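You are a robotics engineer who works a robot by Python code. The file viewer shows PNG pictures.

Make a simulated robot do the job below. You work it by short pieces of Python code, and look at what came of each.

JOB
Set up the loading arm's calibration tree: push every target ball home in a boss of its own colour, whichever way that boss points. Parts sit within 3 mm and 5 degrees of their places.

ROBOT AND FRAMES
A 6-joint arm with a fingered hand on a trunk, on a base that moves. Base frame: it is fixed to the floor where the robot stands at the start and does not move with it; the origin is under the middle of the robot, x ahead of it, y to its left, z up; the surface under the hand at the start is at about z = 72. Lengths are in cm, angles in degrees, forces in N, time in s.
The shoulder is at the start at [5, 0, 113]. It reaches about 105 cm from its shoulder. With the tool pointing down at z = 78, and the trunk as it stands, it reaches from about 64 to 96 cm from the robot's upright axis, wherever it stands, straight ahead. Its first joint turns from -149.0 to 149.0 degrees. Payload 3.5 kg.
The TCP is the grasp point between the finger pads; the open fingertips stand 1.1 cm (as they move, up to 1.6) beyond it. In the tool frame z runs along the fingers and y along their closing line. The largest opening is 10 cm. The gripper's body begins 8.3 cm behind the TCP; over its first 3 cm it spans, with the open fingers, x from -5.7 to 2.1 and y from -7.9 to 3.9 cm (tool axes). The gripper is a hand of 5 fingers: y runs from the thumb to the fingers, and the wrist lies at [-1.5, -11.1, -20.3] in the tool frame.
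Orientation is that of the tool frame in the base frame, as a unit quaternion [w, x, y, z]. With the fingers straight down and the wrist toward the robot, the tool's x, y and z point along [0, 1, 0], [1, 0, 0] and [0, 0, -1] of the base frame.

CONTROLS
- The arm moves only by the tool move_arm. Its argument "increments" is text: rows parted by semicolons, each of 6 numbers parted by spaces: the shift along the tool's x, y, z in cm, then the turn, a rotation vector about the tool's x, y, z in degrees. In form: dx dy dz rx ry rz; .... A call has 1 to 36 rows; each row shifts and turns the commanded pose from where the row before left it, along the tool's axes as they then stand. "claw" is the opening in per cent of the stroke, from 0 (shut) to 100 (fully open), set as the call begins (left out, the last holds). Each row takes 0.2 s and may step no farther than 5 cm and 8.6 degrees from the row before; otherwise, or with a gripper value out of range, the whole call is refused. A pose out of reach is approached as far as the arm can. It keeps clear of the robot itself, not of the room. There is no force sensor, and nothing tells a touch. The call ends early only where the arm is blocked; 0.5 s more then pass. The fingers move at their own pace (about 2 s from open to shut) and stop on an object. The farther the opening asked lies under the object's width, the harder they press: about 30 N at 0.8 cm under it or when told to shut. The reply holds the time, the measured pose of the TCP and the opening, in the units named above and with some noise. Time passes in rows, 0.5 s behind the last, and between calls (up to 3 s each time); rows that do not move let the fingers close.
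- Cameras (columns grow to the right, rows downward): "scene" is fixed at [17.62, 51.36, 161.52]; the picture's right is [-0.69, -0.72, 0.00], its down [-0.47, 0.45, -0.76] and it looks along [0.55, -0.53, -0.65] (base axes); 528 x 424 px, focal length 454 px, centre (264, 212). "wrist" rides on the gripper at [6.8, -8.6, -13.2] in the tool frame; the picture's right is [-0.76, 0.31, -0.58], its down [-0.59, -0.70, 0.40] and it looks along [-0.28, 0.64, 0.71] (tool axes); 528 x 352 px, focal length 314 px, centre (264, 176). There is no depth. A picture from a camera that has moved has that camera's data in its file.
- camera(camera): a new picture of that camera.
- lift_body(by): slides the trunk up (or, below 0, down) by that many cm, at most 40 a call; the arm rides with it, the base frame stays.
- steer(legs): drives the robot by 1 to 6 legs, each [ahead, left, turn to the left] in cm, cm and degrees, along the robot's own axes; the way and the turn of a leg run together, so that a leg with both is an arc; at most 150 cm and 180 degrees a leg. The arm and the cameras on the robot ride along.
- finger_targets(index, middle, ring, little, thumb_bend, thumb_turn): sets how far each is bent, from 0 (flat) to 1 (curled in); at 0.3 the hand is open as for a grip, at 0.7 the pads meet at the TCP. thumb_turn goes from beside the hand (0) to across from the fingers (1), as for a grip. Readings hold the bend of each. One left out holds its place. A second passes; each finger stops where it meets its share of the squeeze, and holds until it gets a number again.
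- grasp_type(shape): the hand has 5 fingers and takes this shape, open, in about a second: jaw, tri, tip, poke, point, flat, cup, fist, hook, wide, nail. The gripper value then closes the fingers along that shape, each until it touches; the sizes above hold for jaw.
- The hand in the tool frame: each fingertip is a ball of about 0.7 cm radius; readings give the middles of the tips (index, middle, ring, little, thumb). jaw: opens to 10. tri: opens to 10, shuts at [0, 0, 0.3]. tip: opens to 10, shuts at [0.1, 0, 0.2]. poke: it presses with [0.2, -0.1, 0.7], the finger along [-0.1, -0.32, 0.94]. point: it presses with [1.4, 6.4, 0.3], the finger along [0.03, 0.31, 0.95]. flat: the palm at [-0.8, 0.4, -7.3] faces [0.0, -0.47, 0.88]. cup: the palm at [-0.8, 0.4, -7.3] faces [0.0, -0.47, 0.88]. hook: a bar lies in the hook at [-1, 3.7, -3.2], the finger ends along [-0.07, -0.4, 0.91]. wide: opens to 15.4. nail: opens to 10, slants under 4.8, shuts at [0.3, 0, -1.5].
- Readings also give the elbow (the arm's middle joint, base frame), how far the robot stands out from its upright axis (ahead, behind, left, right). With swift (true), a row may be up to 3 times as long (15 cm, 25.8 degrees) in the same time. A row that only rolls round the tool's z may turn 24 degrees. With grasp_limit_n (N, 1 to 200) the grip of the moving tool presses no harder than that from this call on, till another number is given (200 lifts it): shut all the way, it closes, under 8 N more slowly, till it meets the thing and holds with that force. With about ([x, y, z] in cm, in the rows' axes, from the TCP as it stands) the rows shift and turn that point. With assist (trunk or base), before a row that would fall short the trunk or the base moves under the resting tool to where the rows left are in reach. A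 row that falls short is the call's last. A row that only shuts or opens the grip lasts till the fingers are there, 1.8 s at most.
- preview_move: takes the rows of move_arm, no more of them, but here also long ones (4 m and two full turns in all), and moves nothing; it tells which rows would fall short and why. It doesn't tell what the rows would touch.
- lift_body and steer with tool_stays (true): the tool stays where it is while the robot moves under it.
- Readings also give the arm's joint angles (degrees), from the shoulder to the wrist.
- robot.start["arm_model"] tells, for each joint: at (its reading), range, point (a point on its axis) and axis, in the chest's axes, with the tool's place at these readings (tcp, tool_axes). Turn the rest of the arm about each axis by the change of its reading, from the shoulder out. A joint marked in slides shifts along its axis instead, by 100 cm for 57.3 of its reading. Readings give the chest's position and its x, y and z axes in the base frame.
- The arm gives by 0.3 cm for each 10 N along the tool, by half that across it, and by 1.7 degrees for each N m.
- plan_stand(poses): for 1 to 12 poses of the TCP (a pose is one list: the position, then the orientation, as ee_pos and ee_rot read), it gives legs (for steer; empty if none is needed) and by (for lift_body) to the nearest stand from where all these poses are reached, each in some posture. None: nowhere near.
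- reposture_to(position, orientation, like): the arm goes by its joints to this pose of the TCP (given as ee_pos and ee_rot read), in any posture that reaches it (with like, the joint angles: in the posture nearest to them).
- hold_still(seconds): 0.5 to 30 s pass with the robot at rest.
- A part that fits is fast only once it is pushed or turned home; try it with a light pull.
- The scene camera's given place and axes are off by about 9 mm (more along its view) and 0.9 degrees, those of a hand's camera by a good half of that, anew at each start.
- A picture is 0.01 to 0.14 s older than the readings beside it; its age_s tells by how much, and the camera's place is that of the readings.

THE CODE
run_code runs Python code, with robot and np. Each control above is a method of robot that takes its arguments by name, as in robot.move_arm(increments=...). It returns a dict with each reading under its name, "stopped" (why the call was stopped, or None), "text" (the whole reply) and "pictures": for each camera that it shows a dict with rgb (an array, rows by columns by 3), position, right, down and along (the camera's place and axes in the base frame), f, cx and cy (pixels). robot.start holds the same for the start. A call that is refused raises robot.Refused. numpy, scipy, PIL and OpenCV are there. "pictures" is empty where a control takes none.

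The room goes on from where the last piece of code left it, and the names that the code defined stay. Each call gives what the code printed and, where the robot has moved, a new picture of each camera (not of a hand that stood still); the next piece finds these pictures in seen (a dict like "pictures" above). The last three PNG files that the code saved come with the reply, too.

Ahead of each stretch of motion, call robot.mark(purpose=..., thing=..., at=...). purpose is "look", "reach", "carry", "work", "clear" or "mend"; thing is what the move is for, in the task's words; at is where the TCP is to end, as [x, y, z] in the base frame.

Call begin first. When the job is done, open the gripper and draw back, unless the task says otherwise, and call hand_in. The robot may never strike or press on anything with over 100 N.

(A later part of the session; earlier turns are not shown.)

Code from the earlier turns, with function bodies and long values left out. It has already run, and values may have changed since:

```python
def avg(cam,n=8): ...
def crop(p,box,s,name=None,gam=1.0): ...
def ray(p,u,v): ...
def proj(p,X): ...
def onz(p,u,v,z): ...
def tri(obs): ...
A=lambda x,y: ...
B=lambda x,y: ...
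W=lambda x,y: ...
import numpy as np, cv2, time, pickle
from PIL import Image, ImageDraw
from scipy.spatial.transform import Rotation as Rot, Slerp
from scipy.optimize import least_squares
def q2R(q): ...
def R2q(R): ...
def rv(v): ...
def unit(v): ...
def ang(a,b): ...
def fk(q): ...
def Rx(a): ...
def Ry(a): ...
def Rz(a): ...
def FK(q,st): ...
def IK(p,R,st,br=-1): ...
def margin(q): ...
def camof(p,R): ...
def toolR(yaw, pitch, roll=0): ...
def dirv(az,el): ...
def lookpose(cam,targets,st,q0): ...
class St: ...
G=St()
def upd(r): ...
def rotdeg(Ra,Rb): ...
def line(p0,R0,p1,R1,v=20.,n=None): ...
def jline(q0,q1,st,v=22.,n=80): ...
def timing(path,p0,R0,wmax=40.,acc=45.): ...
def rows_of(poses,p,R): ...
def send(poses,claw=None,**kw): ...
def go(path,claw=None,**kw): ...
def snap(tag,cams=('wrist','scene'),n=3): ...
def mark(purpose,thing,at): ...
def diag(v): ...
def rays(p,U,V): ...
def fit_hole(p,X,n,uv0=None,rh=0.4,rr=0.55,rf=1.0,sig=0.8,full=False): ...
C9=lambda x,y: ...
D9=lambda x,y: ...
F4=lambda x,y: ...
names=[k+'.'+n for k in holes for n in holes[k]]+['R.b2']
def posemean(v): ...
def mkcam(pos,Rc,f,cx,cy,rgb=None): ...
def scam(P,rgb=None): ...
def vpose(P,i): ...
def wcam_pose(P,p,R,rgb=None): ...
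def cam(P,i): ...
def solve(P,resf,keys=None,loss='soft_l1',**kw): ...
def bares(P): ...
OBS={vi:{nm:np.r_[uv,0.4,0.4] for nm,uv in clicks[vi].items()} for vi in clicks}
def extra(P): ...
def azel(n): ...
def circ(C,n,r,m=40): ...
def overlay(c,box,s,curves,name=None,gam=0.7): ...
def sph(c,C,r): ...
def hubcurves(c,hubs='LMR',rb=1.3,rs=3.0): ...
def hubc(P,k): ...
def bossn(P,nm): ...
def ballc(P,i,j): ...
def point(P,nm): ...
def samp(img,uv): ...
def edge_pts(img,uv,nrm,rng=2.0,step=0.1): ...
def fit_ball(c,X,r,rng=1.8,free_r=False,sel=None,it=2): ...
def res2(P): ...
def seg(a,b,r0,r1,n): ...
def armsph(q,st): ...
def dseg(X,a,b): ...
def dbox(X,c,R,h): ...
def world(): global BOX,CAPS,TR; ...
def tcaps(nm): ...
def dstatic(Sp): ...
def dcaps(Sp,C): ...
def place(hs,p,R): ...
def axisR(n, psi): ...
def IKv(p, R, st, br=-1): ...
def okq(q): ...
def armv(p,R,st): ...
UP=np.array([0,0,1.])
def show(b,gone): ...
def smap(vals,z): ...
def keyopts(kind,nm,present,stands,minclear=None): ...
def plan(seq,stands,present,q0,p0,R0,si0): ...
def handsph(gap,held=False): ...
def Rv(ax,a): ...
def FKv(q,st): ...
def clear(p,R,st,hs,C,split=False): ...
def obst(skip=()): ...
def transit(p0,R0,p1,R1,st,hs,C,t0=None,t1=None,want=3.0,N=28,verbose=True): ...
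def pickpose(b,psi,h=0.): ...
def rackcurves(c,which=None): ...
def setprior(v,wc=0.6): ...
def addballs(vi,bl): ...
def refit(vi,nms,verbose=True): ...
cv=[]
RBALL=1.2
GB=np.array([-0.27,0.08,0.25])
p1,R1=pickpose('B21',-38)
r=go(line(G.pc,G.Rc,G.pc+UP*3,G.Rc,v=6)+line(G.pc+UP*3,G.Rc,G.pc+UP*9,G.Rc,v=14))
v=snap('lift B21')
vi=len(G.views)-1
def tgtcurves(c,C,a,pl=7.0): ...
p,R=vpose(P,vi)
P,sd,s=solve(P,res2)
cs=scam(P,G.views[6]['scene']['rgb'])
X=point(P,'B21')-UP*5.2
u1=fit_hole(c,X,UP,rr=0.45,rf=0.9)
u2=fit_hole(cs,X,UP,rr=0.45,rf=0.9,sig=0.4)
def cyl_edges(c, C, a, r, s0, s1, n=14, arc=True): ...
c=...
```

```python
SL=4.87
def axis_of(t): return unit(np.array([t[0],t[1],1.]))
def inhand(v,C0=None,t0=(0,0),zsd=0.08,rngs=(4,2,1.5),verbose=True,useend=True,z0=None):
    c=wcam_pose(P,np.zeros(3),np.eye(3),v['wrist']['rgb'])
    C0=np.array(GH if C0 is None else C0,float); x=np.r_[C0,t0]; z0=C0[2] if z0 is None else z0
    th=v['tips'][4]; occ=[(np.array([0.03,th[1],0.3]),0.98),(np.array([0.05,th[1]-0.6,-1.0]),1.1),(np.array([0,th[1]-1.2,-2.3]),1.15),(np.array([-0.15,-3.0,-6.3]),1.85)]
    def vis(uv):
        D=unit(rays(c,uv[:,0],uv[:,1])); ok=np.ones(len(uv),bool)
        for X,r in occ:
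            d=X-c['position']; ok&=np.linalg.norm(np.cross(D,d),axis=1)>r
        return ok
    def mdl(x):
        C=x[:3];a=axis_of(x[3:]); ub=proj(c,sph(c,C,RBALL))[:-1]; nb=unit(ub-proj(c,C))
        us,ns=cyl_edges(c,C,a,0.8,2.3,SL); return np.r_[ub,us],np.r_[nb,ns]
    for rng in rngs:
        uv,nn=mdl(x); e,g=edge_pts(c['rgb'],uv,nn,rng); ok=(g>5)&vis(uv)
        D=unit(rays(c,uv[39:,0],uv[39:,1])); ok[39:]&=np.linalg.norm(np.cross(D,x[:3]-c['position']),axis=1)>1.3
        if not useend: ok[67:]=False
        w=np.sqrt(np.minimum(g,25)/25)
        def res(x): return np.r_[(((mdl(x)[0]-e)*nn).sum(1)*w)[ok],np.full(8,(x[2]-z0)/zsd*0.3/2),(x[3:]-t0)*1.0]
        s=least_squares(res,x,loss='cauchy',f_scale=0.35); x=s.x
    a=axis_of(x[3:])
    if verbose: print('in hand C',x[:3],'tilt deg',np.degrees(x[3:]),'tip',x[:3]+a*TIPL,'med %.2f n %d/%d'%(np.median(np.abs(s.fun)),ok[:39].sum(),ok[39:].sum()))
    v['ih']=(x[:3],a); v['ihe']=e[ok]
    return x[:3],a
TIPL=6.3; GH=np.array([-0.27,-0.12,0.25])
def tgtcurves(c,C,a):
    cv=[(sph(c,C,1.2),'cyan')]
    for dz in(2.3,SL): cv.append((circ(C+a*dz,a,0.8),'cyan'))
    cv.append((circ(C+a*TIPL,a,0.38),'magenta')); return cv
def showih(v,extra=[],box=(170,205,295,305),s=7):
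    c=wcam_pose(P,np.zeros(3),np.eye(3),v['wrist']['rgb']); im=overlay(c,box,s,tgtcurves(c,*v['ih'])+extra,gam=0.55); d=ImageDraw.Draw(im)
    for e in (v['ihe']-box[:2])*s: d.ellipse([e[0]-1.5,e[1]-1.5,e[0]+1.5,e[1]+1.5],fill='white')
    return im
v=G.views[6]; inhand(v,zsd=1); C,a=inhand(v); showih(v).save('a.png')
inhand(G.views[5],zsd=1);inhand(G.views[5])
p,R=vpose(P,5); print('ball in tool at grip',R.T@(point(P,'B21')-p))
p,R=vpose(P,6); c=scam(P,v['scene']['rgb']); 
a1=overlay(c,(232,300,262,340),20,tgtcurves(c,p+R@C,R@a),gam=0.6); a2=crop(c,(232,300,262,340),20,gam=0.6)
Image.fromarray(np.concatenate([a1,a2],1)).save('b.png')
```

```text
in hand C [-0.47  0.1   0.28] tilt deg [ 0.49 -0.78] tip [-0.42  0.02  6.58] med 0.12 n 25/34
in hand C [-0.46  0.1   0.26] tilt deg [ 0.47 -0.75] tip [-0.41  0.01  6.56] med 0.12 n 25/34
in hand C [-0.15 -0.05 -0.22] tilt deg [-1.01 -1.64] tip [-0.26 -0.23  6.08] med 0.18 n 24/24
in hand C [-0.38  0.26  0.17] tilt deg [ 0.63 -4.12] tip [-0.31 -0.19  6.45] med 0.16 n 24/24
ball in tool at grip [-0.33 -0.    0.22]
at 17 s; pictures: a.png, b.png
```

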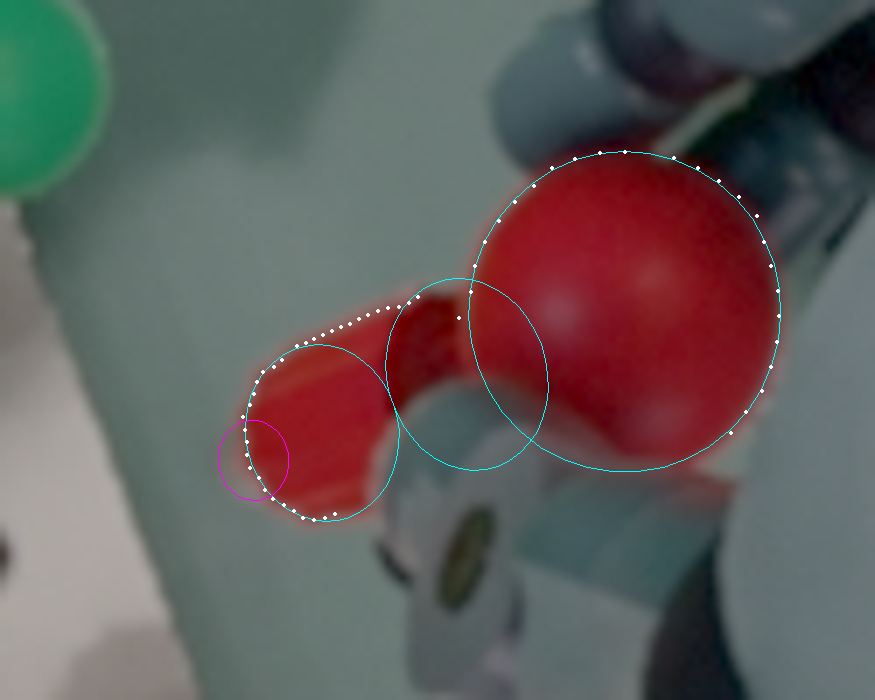

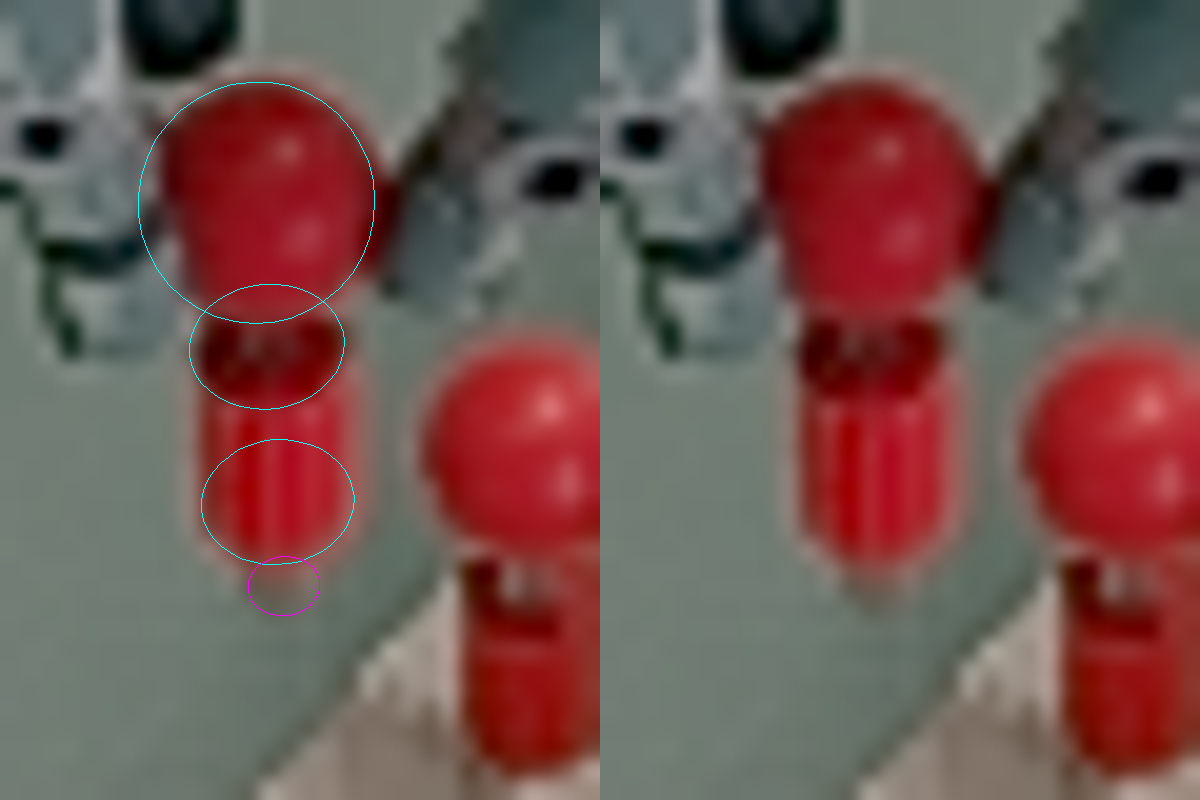

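```python
FACE=4.8; BALLH=5.1; PINL=6.4
def align(a,b):
    w=np.cross(a,b); s=np.linalg.norm(w); return np.eye(3) if s<1e-9 else rv(w/s*np.arctan2(s,a@b))
def putpose(nm,psi,C,a,h):
    # pin tip h above the boss face
    n=bossn(P,nm); R=axisR(n,psi)@align(a,np.array([0,0,1.])); X=hubc(P,nm[0])+n*(FACE+h)
    return X-R@(C+a*TIPL),R
def preview(path):
    rows,_,_=rows_of(timing(path,G.pc,G.Rc),G.pc,G.Rc)
    if len(rows)<=36: return len(rows),robot.preview_move(increments='; '.join(rows))['text'].split('\n')[0]
    return len(rows),'long'
C=np.array([-0.42,0.05,0.2]); a=axis_of(np.radians([0.3,-0.4]))
p1,R1=putpose('L.r1',-38,C,a,0.8); pa,_=putpose('L.r1',-38,C,a,1.8)
print(IK(p1,R1,G.stand))
path=transit(G.pc,G.Rc,pa,R1,G.stand,handsph(2.0,True),obst(),UP,UP)+line(pa,R1,p1,R1,v=5)
mark('carry','red target ball to the red boss on top of the left hub',p1)
assert G.lastclear.min()>1 and G.lastmargin.min()>0.5
r=go(path)
v=snap('pre L.r1'); setprior(v); diag(v); vi=len(G.views)-1
C,a=inhand(v)
c=cam(P,vi); overlay(c,(130,190,300,340),7,hubcurves(c,'L',rb=1.2),'a.png',gam=0.55)
p,R=vpose(P,vi); c=scam(P,v['scene']['rgb']); 
cv=tgtcurves(c,p+R@C,R@a)+[(circ(point(P,'L.r1'),UP,0.4),'yellow'),(circ(point(P,'L.r1'),UP,1.2),'yellow')]
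a1=overlay(c,(100,220,140,275),16,cv,gam=0.6); a2=crop(c,(100,220,140,275),16,gam=0.6)
Image.fromarray(np.concatenate([a1,a2],1)).save('b.png')
```

```text
[-14.4   99.54  15.2   21.04 -68.4  -36.19]
transit len 32 (direct 30) rot 1 (direct 1) clear [ 3.6  4.7  6.   7.8 10.   8.7  7.4  6.2  4.5  3.   2.3  2.1  1.6  1.1] min 0.8 margin [132.6  37.1   3.1 135.8  45.1 120.4] bend max -60
Traceback (most recent call last):
  File "code34", line 18, in <module>
    assert G.lastclear.min()>1 and G.lastmargin.min()>0.5
           ^^^^^^^^^^^^^^^^^^^^^^^^^^^^^^^^^^^^^^^^^^^^^^
AssertionError
at 17 s; pictures: none, as the robot has not moved
```

```python
r=go(path)
v=snap('pre L.r1'); setprior(v); diag(v); vi=len(G.views)-1
C,a=inhand(v)
c=cam(P,vi); overlay(c,(130,190,300,340),7,hubcurves(c,'L',rb=1.2),'a.png',gam=0.55) if False else None
def hubcurves(c,hubs='LMR',rb=1.2):
    cv=[]
    for nm in names:
        if nm[0] in hubs:
            X=point(P,nm);n=bossn(P,nm)
            if ang(n,c['position']-X)<88: cv+=[(circ(X,n,rb),'yellow'),(circ(X,n,0.4),'yellow')]
    return cv
p,R=vpose(P,vi)
overlay(c,(120,200,300,345),7,hubcurves(c,'L')+tgtcurves(c,p+R@C,R@a),'a.png',gam=0.55)
c=scam(P,v['scene']['rgb']); 
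cv=tgtcurves(c,p+R@C,R@a)+[(circ(point(P,'L.r1'),UP,0.4),'yellow'),(circ(point(P,'L.r1'),UP,1.2),'yellow')]
a1=overlay(c,(100,220,140,275),16,cv,gam=0.6); a2=crop(c,(100,220,140,275),16,gam=0.6)
Image.fromarray(np.concatenate([a1,a2],1)).save('b.png')
```

```text
rows 11 t 20.3 pos [ 82.88  27.7  105.04] err(tool) [-0.18  0.11  0.05] rot [0.17 0.02 0.01] gap 1.6 q [-14.4  99.7  15.2  21.1 -68.5 -36.1]  
cam-derived vs cmd [-0.02 -0.04 -0.13] [-0.01  0.17 -0.15] | read vs cmd [ 0.2  -0.04 -0.05] [-0.11  0.13 -0.01]
in hand C [-0.45  0.16  0.24] tilt deg [ 1.43 -2.19] tip [-0.29 -0.08  6.53] med 0.18 n 23/34
at 20 s; pictures: scene, wrist, a.png, b.png
```

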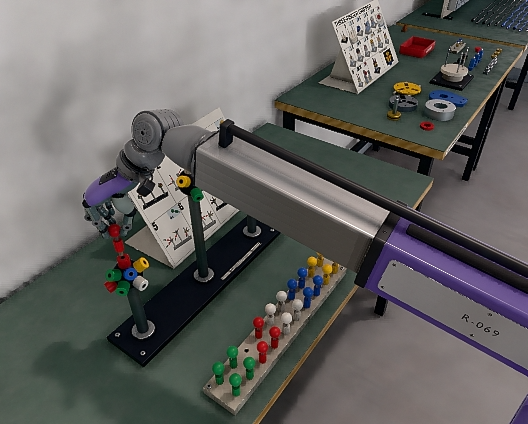

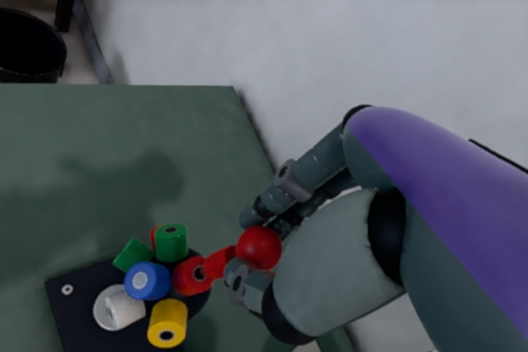

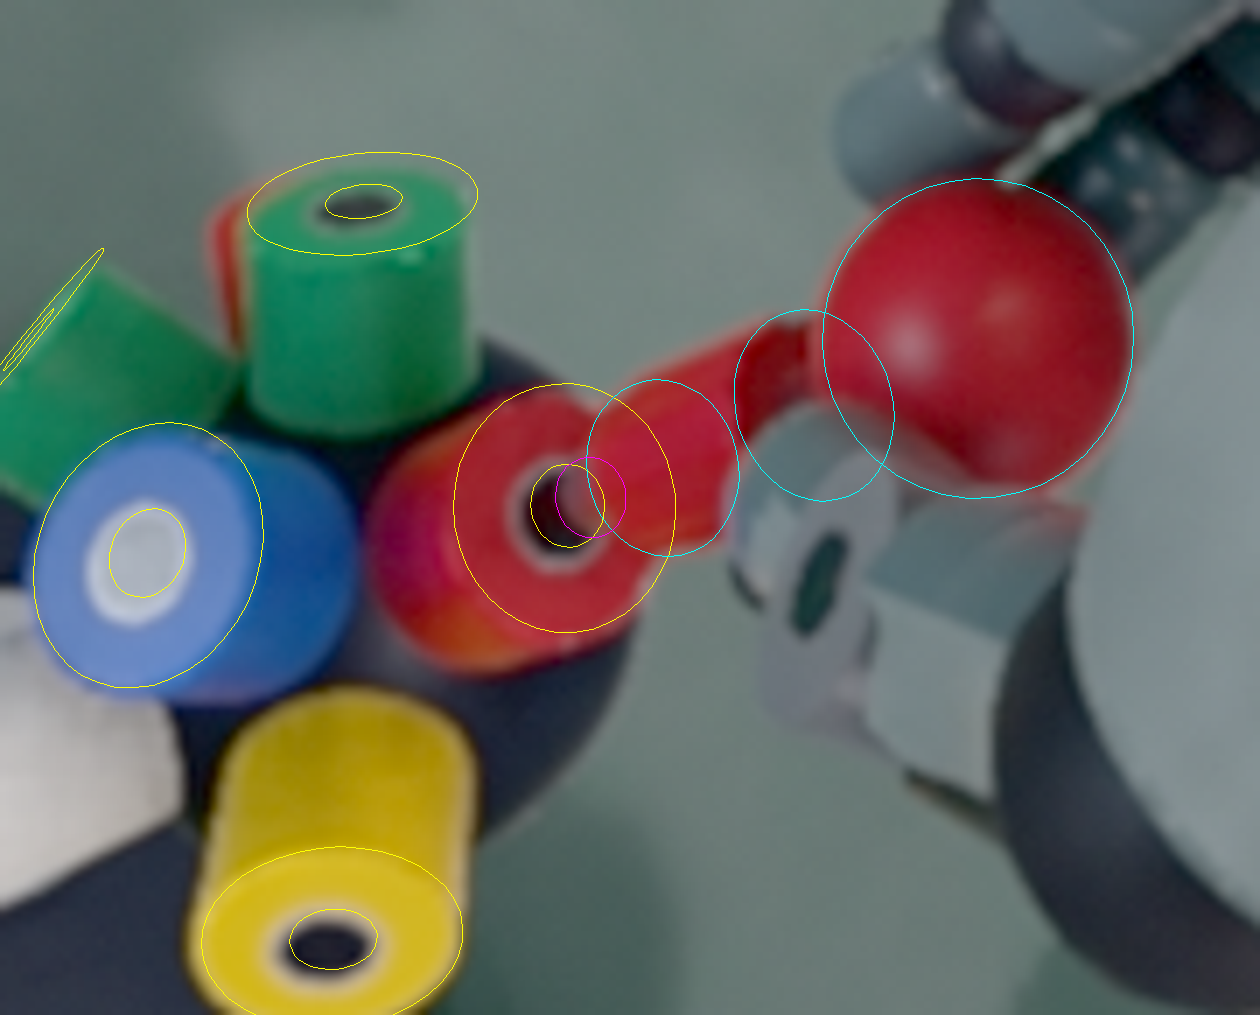

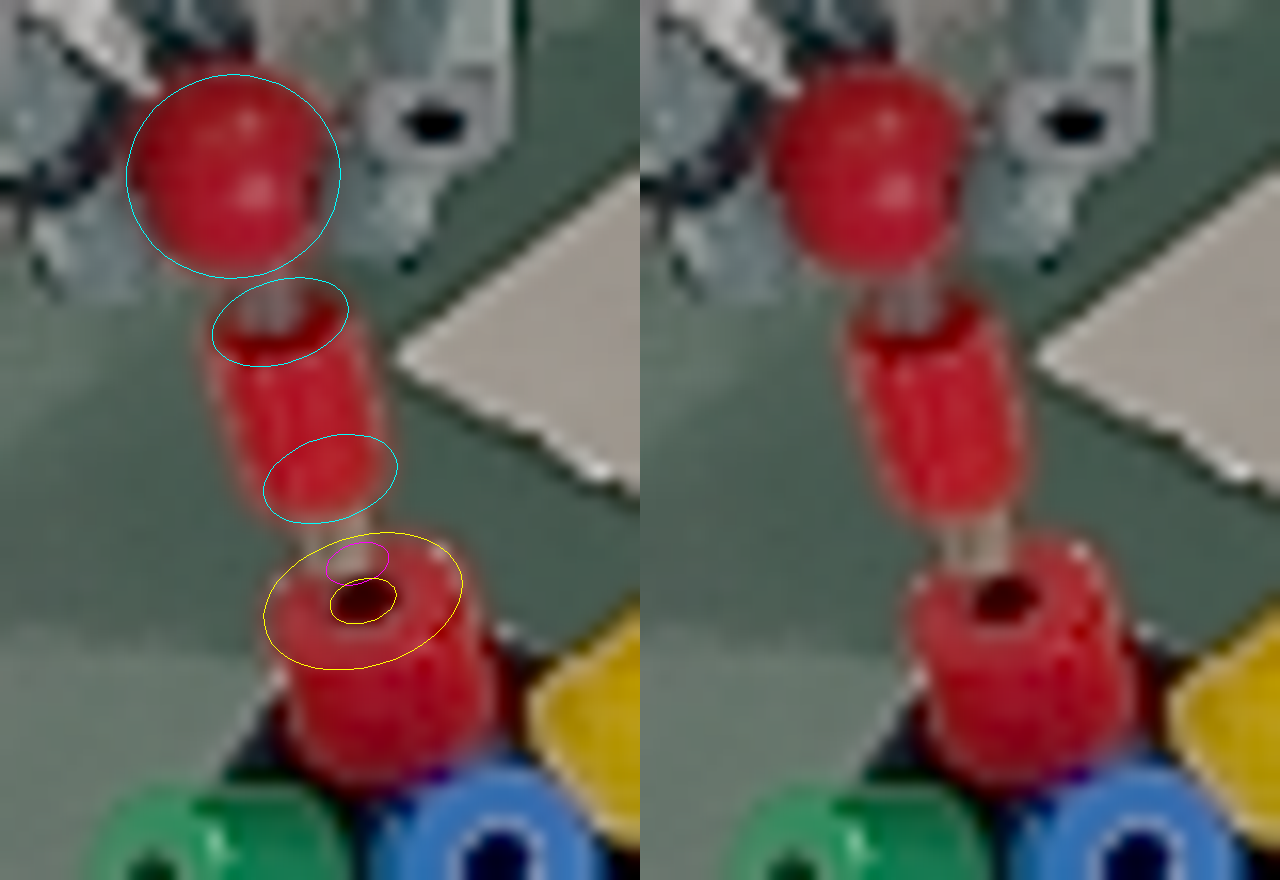

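```python
def occluders(v,vi_cam,p,R,held=True):
    Sp=place(handsph(v['gap'] if not held else 2.2,held),p,R)[:-7 if not held else None]
    Sp=Sp[np.linalg.norm(Sp[:,:3]-vi_cam['position'],axis=1)>Sp[:,3]+1.5]
    return Sp
def visible_holes(c,Sp,skip=(),amax=66):
    out=[]
    CC=np.r_[obst()] 
    for nm in names:
        if nm in G.present or nm in skip: continue
        X=point(P,nm);n=bossn(P,nm);d=c['position']-X;L=np.linalg.norm(d)
        if ang(n,d)>amax or (X-c['position'])@c['along']<5 or L>60: continue
        uv=proj(c,X); m=1.0*c['f']/L+2
        if not(m<uv[0]<528-m and m<uv[1]<352-m): continue
        T=X+d*np.linspace(0.3/L,1-3/L,int(L*3))[:,None]
        if (np.linalg.norm(T[:,None]-Sp[None,:,:3],axis=-1)-Sp[:,3]).min()<0.9: continue
        own=CAPS[6+names.index(nm)]; keep=np.array([not(np.allclose(x,own)) for x in CAPS]); K=np.r_[CAPS[keep],CC]
        if (dseg(T[3:],K[:,:3],K[:,3:6])-K[:,6]).min()<0.55: continue
        out.append(nm)
    return out
def localize(vi,held=True,skip=(),extra=(),verbose=True):
    global P
    v=G.views[vi]; P[('v',vi)]=np.zeros(6); OBS[vi]={}
    p,R=vpose(P,vi); c=cam(P,vi); hs=list(visible_holes(c,occluders(v,c,p,R,held),skip))+list(extra)
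    for rep in range(2):
        c=cam(P,vi); OBS[vi]={}
        for nm in hs:
            X=point(P,nm);n=bossn(P,nm); u,rms,co=fit_hole(c,X,n,full=True)
            con=np.linalg.norm(co[0]-co[2]); a=ang(n,c['position']-X); good=rms<max(7,0.09*con) and con>35 and np.linalg.norm(u-proj(c,X))<4
            if good: OBS[vi][nm]=np.r_[u,[0.15 if a<58 else 0.3]*2]
            if rep==1 and verbose: print('  ',nm,'res',u-proj(c,X),'rms %.1f con %.0f ang %.0f'%(rms,con,a),'' if good else 'DROP')
        if not OBS[vi]: break
        ks=list(OBS[vi]); X=np.array([point(P,k) for k in ks]); o=np.array([OBS[vi][k] for k in ks])
        def res(Q): return np.r_[Q[('v',vi)]/v['sd'],((proj(cam(Q,vi),X)-o[:,:2])/o[:,2:]).ravel()]
        P,sd,s=solve(P,res,[('v',vi)])
    p,R=vpose(P,vi)
    if verbose: print('   true-cmd (tool)',v['Rc'].T@(p-v['pc']),np.degrees(Rot.from_matrix(v['Rc'].T@R).as_rotvec()),'holes',len(OBS[vi]))
    return p,R
p,R=localize(vi)
P,sd,s=solve(P,res2); world()
for k in ['sc','he','tree','RB',('v',vi)]: print(k,P[k].round(3).tolist(),sd[k])
print({nm:(OBS[vi][nm][:2]-proj(cam(P,vi),point(P,nm))).round(2).tolist() for nm in OBS[vi]})
C,a=inhand(G.views[6]); inhand(v,C0=C,t0=a[:2]/a[2],useend=False)
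p,R=vpose(P,vi)
print('tip - hole (tool)',R.T@(p+R@(C+a*TIPL)-point(P,'L.r1')))
c=scam(P,v['scene']['rgb']); 
cv=tgtcurves(c,p+R@C,R@a)+[(circ(point(P,'L.r1'),UP,0.4),'yellow')]
overlay(c,(100,220,140,275),16,cv,'b.png',gam=0.6)
```

```text
L.y res [ 0.   -0.08] rms 5.7 con 226 ang 50 
   L.g1 res [-0.09 -0.04] rms 4.0 con 70 ang 63 
   L.b res [-0.01  0.14] rms 5.4 con 94 ang 33 
   true-cmd (tool) [-0.05  0.11 -0.01] [0.04 0.03 0.06] holes 3
sc [-0.402, 0.329, 0.125, 1.061, -0.104, 0.395] [0.15 0.13 0.16 0.08 0.09 0.06]
he [-0.382, 0.776, -0.428, -0.261, -0.443, -0.186] [0.06 0.04 0.09 0.07 0.06 0.05]
tree [86.714, 6.815, 104.011, 10.194] [0.05 0.04 0.09 0.07]
RB [4.832] [0.]
('v', 7) [0.035, 0.04, 0.037, 0.011, -0.006, -0.022] [0.04 0.03 0.04 0.07 0.07 0.07]
{'L.y': [-0.0, -0.08], 'L.g1': [-0.08, -0.05], 'L.b': [-0.0, 0.13]}
in hand C [-0.49  0.12  0.25] tilt deg [ 0.53 -0.81] tip [-0.43  0.03  6.55] med 0.17 n 25/34
in hand C [-0.46  0.17  0.21] tilt deg [ 0.46 -0.92] tip [-0.41  0.06  6.5 ] med 0.18 n 24/14
tip - hole (tool) [-0.08  0.13 -0.69]
at 20 s; pictures: b.png
```

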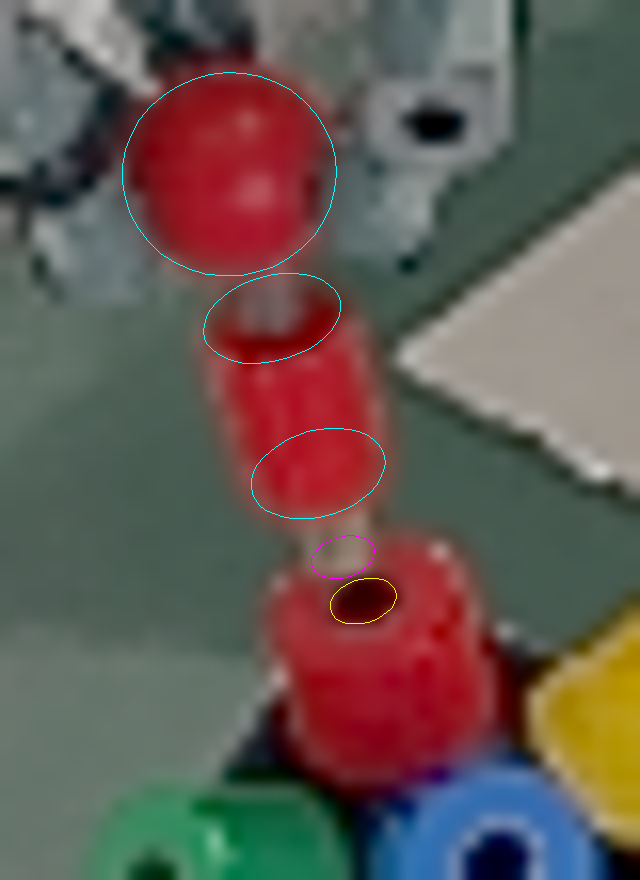

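```python
def cmdfor(v,vi,pt,Rt):
    # commanded pose that gives the true pose (pt,Rt), from the offset seen in view vi
    p,R=vpose(P,vi); return pt-(p-v['pc']),v['Rc']@R.T@Rt
def keeproll(nm,R,a):
    n=bossn(P,nm); return align(R@a,-n)@R
def inspose(nm,vi,C,a,h):
    p,R=vpose(P,vi); Rt=keeproll(nm,R,a); n=bossn(P,nm)
    return cmdfor(G.views[vi],vi,hubc(P,nm[0])+n*(FACE+h)-Rt@(C+a*TIPL),Rt)
C=np.array([-0.48,0.13,0.23]); vpre=vi
pa,Ra=inspose('L.r1',vi,C,a,0.3); pb,Rb=inspose('L.r1',vi,C,a,-1.25)
mark('work','push the red target ball home',pb)
r=go(line(G.pc,G.Rc,pa,Ra,v=2)+line(pa,Ra,pb,Rb,v=2.5))
print(G.tips)
v=snap('in L.r1'); setprior(v); diag(v); vi=len(G.views)-1
v['sd']=np.array([.1,.1,.1,.2,.2,.2]); p,R=localize(vi,skip=['L.r1'])
C2,a2=inhand(v,C0=C,t0=a[:2]/a[2],useend=False,zsd=0.3)
print('ball over face',R.T@(p+R@C2-hubc(P,'L')-UP*FACE))
def scenecrop(v,X,cv,half=(20,27),s=16):
    c=scam(P,v['scene']['rgb']); u=proj(c,X).astype(int); box=(u[0]-half[0],u[1]-half[1],u[0]+half[0],u[1]+half[1])
    return Image.fromarray(np.concatenate([overlay(c,box,s,cv,gam=0.6),crop(c,box,s,gam=0.6)],1))
scenecrop(v,p+R@C2+R@a2*3,tgtcurves(scam(P),p+R@C2,R@a2)).save('b.png')
c=cam(P,vi); overlay(c,(140,200,300,330),7,hubcurves(c,'L')+tgtcurves(c,p+R@C2,R@a2),'a.png',gam=0.55)
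```

```text
rows 6 t 21.9 pos [ 82.37  27.59 103.  ] err(tool) [ 0.03 -0.13  0.09] rot [0.01 0.27 0.01] gap 1.44 q [-14.3  98.1  14.8  21.7 -66.7 -37. ]  
[[ 0.61  1.31  0.28]
 [-1.16  1.47  0.33]
 [-2.74  0.77  0.06]
 [-4.28  1.07 -1.18]
 [ 0.04 -1.82  0.28]]
cam-derived vs cmd [ 0.01  0.08 -0.1 ] [ 0.18  0.36 -0.07] | read vs cmd [-0.11 -0.07 -0.09] [ 0.17  0.21 -0.  ]
   L.y res [0.03 0.01] rms 5.3 con 210 ang 49 
   L.g1 res [-0.08 -0.01] rms 3.4 con 60 ang 65 
   L.b res [-0.02 -0.01] rms 5.3 con 66 ang 31 
   true-cmd (tool) [-0.   -0.04  0.07] [0.01 0.15 0.08] holes 3
in hand C [-0.5   0.09  0.17] tilt deg [ 1.62 -0.24] tip [-0.32  0.06  6.46] med 0.12 n 22/12
ball over face [-0.02 -0.08 -5.04]
at 22 s; pictures: scene, wrist, b.png, a.png
```

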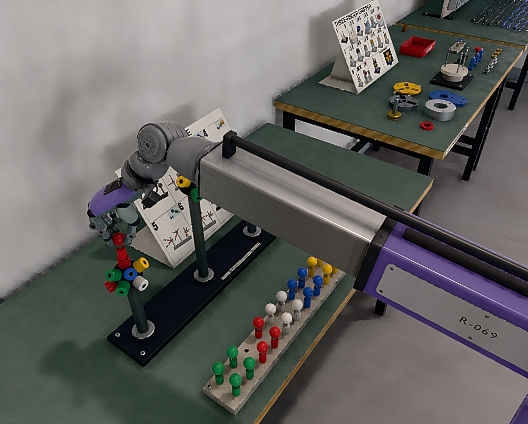

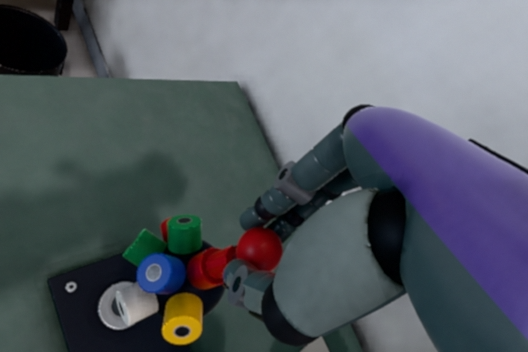

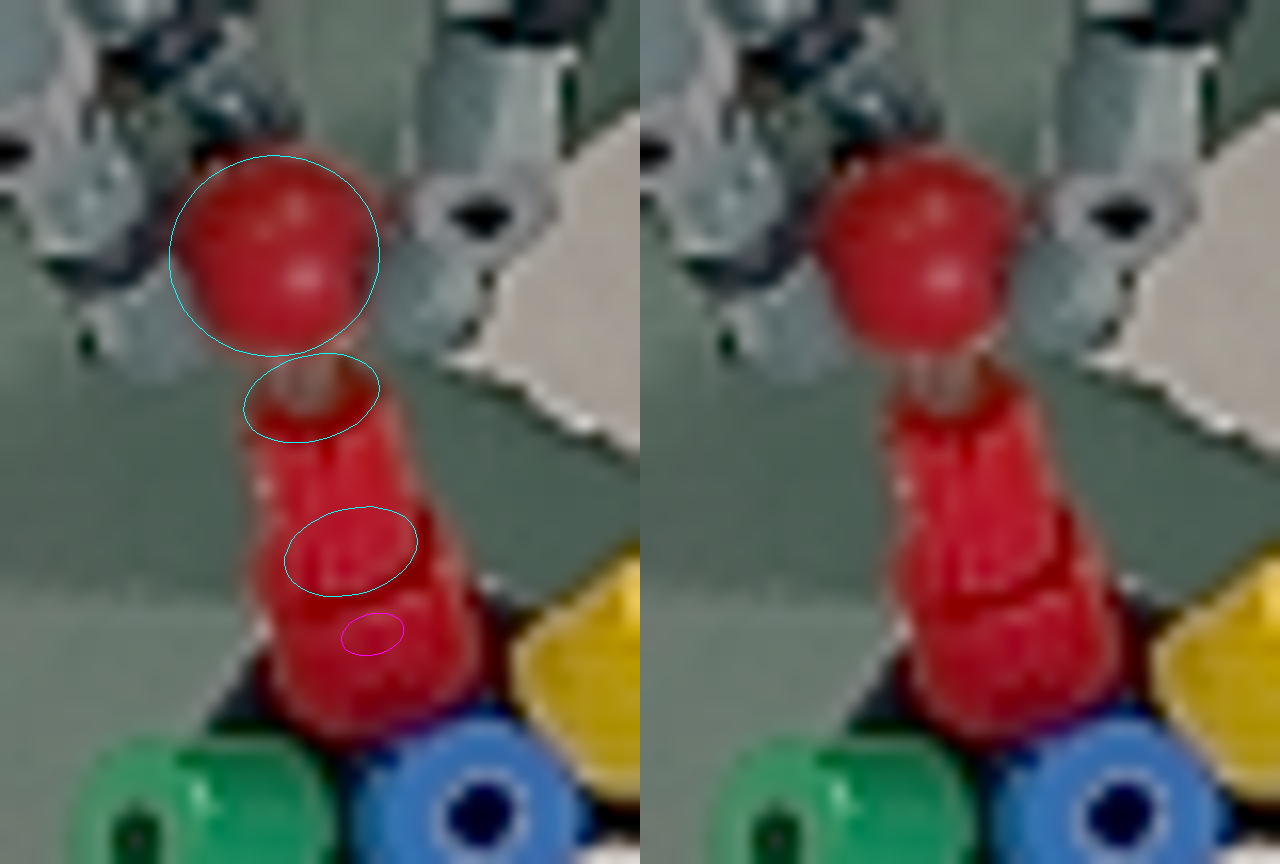

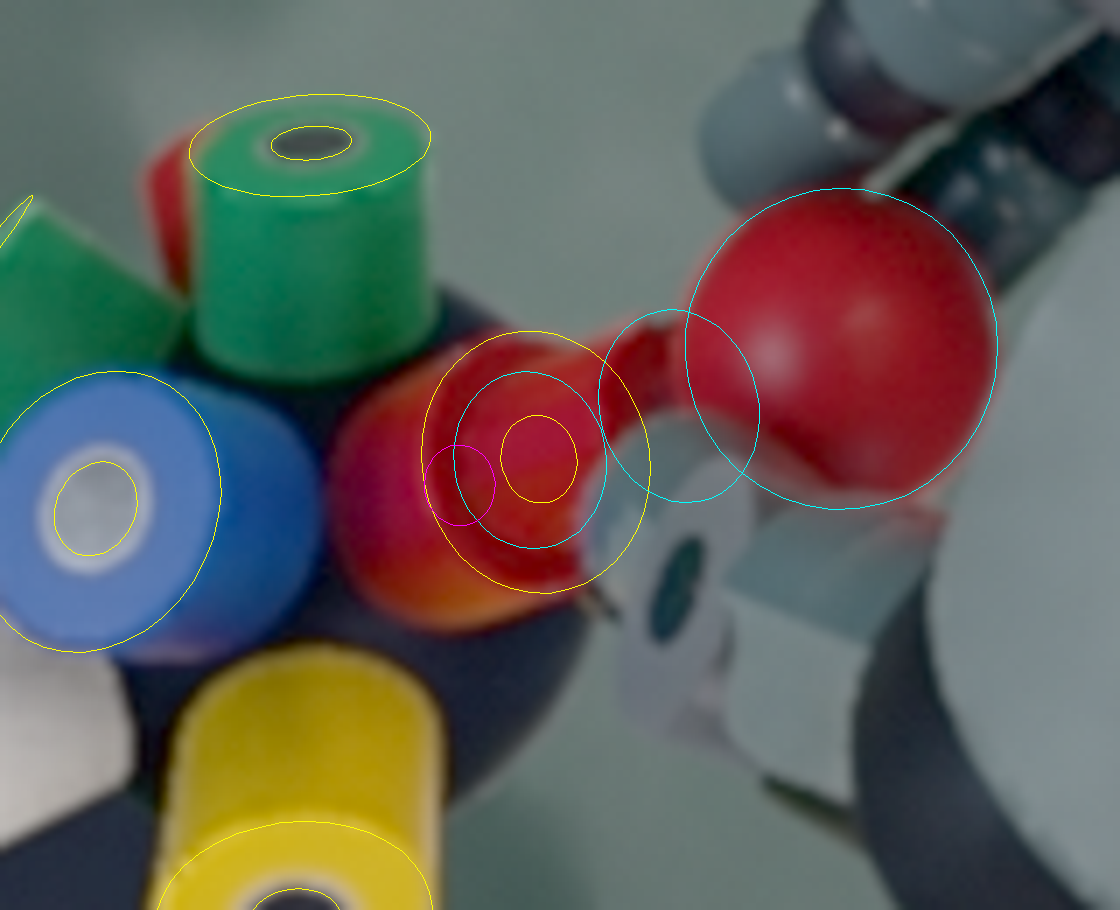

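```python
def check(nm,tag,C,a,held=True,img=True):
    v=snap(tag+' '+nm); setprior(v,0.3); vi=len(G.views)-1; v['loaded']=True
    v['sd']=np.array([.15,.15,.15,.3,.3,.3]); p,R=localize(vi,skip=[nm],held=held,verbose=False)
    print('   true-cmd (tool)',v['Rc'].T@(p-v['pc']),np.degrees(Rot.from_matrix(v['Rc'].T@R).as_rotvec()),'holes',len(OBS[vi]),'tips',G.tips[[0,1,4]].tolist())
    C2,a2=inhand(v,C0=C,t0=a[:2]/a[2],useend=False,zsd=0.3)
    n=bossn(P,nm); c=cam(P,vi); F=hubc(P,nm[0])+n*FACE
    # ball centre on the boss axis, seen along the wrist camera's ray
    d=unit(p+R@C2-c['position']); t=np.linalg.lstsq(np.stack([n,-d],1),c['position']-F,rcond=None)[0]
    print('   ball rel. face (tool)',R.T@(p+R@C2-F),'on axis: height %.2f miss %.2f'%(t[0],np.linalg.norm(F+n*t[0]-c['position']-d*t[1])))
    if img:
        i1=np.array(scenecrop(v,F+n*2,tgtcurves(scam(P),F+n*t[0],-n),half=(25,25),s=10))
        i2=np.array(overlay(c,(160,205,295,305),5,tgtcurves(c,p+R@C2,R@a2)[:1],gam=0.55))
        Image.fromarray(np.concatenate([i1,i2],1)).save('a.png')
    return v,t[0]
pb,Rb=inspose('L.r1',vpre,C,a,-1.8)
r=go(line(G.pc,G.Rc,pb,Rb,v=2))
v,h=check('L.r1','push',C,a)
```

```text
rows 3 t 23.1 pos [ 82.49  27.72 102.71] err(tool) [ 0.03  0.05 -0.17] rot [-0.03  0.17 -0.1 ] gap 1.38 q [-14.4  97.8  14.8  21.7 -66.3 -37.1]  
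   true-cmd (tool) [ 0.01  0.02 -0.23] [-0.02  0.17  0.13] holes 3 tips [[0.61, 1.31, 0.28], [-0.91, 1.65, 0.54], [0.03, -1.46, 0.15]]
in hand C [-0.58  0.31  0.09] tilt deg [-0.21 -0.98] tip [-0.61  0.2   6.39] med 0.14 n 20/13
   ball rel. face (tool) [-0.09  0.2  -4.87] on axis: height 5.04 miss 0.04
at 23 s; pictures: scene, wrist, a.png
```

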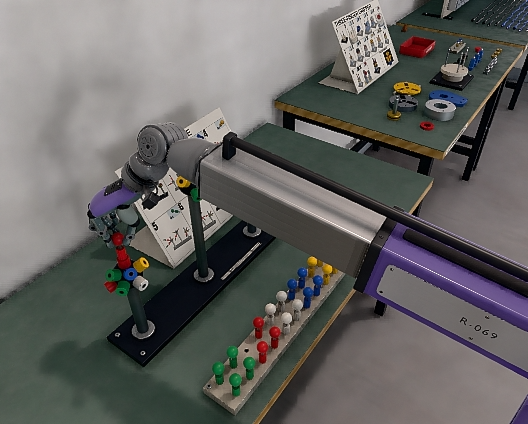

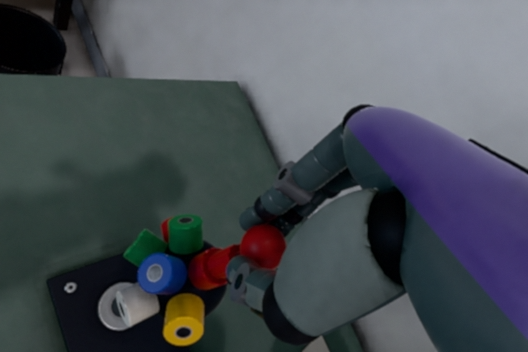

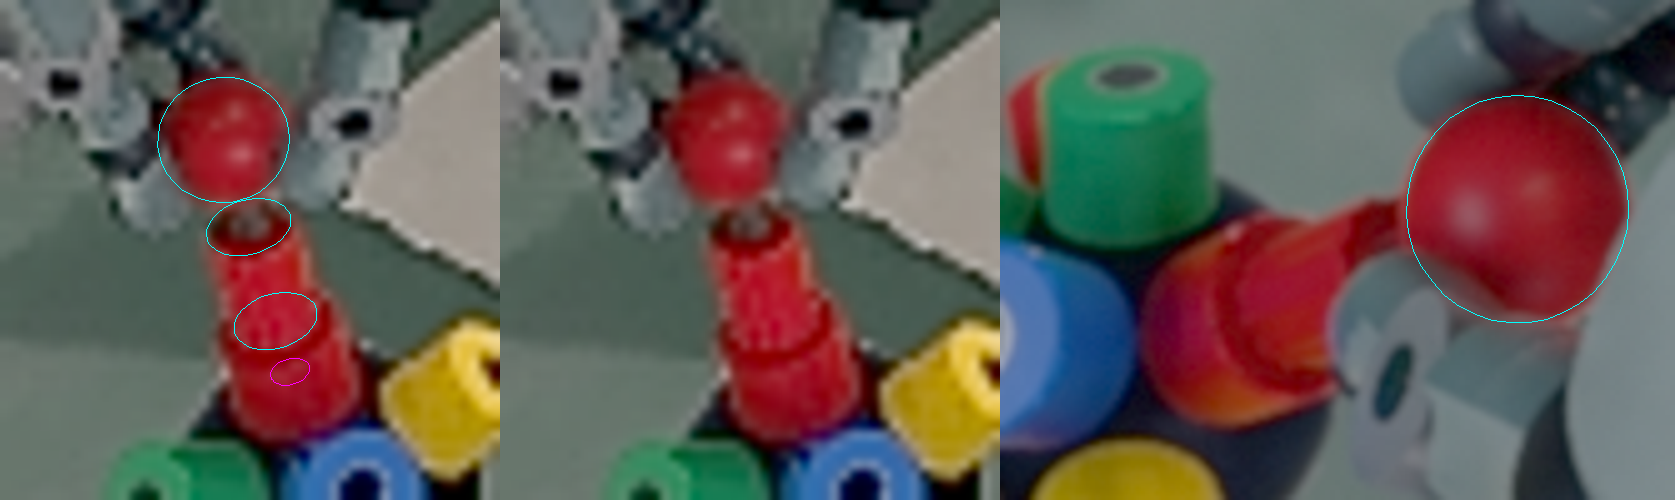

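```python
pb,Rb=inspose('L.r1',vpre,C,a,-2.25)
r=go(line(G.pc,G.Rc,pb,Rb,v=2))
v,h=check('L.r1','push2',C-[0,0,0.3],a)
for i in (8,9,10):
    u=G.views[i]; c=scam(P,u['scene']['rgb']); X=hubc(P,'L')+UP*(FACE+5.04)
    uv=fit_ball(c,X,1.2,sel=lambda n:np.abs(n[:,1])>0.6)[0]; print(u['tag'],uv-proj(c,X))
print(proj(c,X+UP)-proj(c,X))
```

```text
rows 2 t 24.0 pos [ 82.39  27.71 102.09] err(tool) [ 0.1  -0.03 -0.  ] rot [ 0.05  0.38 -0.1 ] gap 1.37 q [-14.3  97.3  14.7  21.9 -66.  -37.3]  
   true-cmd (tool) [0.06 0.01 0.03] [-0.01  0.25 -0.01] holes 3 tips [[0.55, 1.2, 0.27], [-1.02, 1.41, 0.4], [0.16, -1.32, 0.11]]
in hand C [-0.69  0.29 -0.22] tilt deg [ 0.62 -0.45] tip [-0.62  0.24  6.08] med 0.14 n 8/14
   ball rel. face (tool) [-0.13  0.17 -4.46] on axis: height 4.64 miss 0.01
in L.r1 [ 0.92 -0.18]
push L.r1 [ 0.07 -0.04]
push2 L.r1 [-0.09 -0.03]
[-1.11 -3.87]
at 24 s; pictures: scene, wrist, a.png
```

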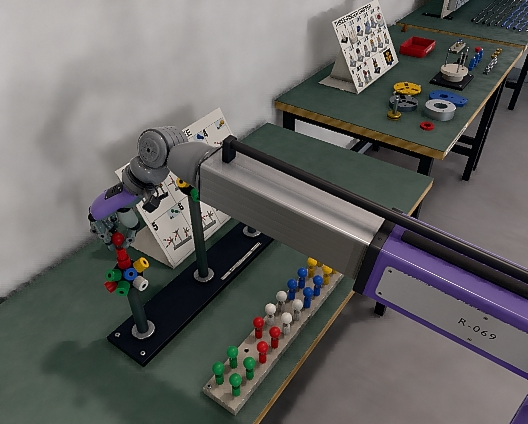

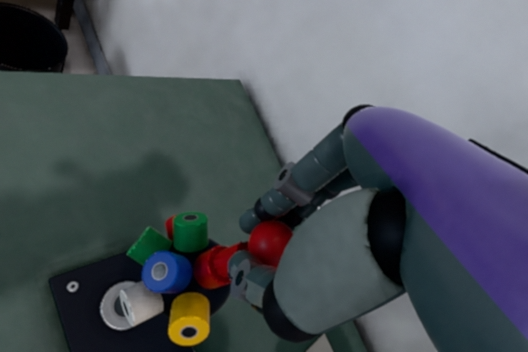

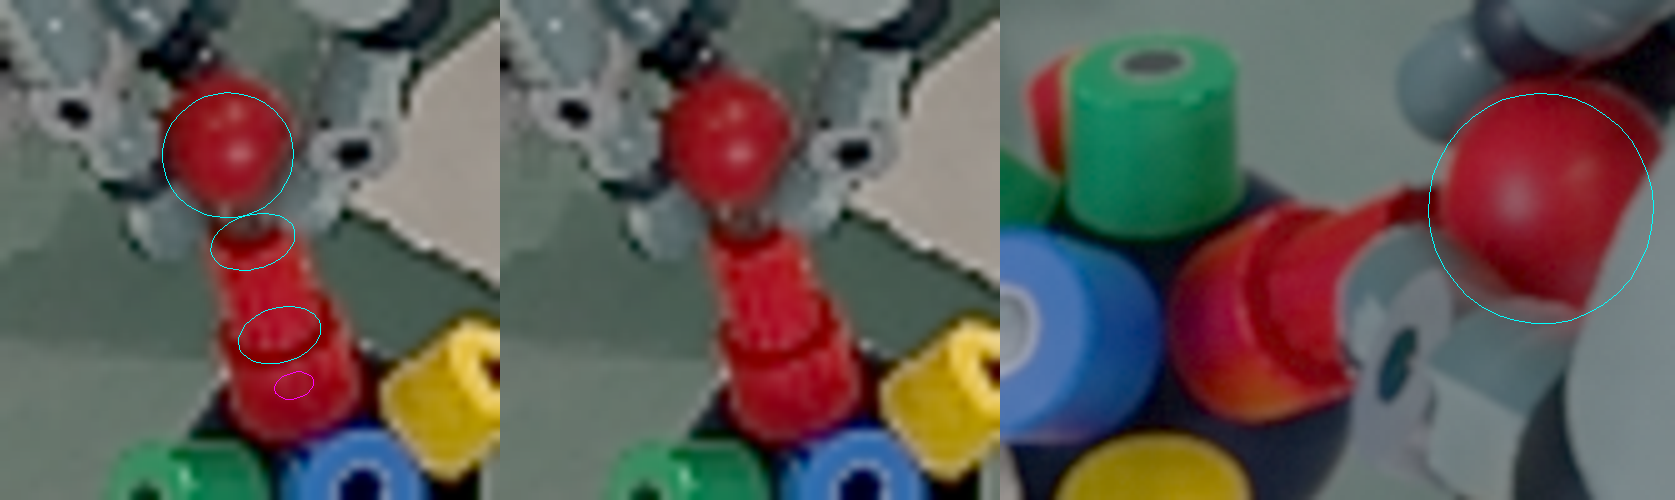

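```python
def sceneball(v,nm,h=5.04,sel=None,verbose=True):
    c=scam(P,v['scene']['rgb']); n=bossn(P,nm); X=hubc(P,nm[0])+n*(FACE+h)
    uv,_,m,k=fit_ball(c,X,1.2,sel=sel,rng=2.2); d=proj(c,X+n)-proj(c,X); e=uv-proj(c,X)
    if verbose: print('scene',nm,'px',e,'height %.2f'%(h+e@d/(d@d)),'side px %.2f'%((e[0]*d[1]-e[1]*d[0])/np.linalg.norm(d)),'px/cm %.1f med %.2f n %d'%(np.linalg.norm(d),m,k))
    return h+e@d/(d@d)
mark('work','light pull to try that the red target ball is fast',G.pc+UP*0.6)
r=go(line(G.pc,G.Rc,G.pc+UP*0.6,G.Rc,v=2))
v,h=check('L.r1','pull',np.array([-0.5,0.2,-0.4]),a)
sceneball(v,'L.r1',sel=lambda n:np.abs(n[:,1])>0.6)
```

```text
rows 3 t 25.2 pos [ 82.39  27.72 102.29] err(tool) [ 0.11 -0.02  0.4 ] rot [ 0.27  0.3  -0.1 ] gap 1.31 q [-14.3  97.6  14.7  21.8 -66.4 -37.2]  
   true-cmd (tool) [ 0.05 -0.04  0.41] [0.19 0.29 0.04] holes 3 tips [[0.51, 1.38, 0.32], [-1.14, 1.49, 0.58], [0.02, -1.41, 0.18]]
in hand C [-0.62  0.38 -0.43] tilt deg [-0.04 -1.58] tip [-0.62  0.21  5.87] med 0.17 n 17/13
   ball rel. face (tool) [-0.07  0.2  -4.9 ] on axis: height 5.07 miss 0.06
scene L.r1 px [-0.09 -0.02] height 5.05 side px 0.08 px/cm 4.0 med 0.14 n 21
at 25 s; pictures: scene, wrist, a.png
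```

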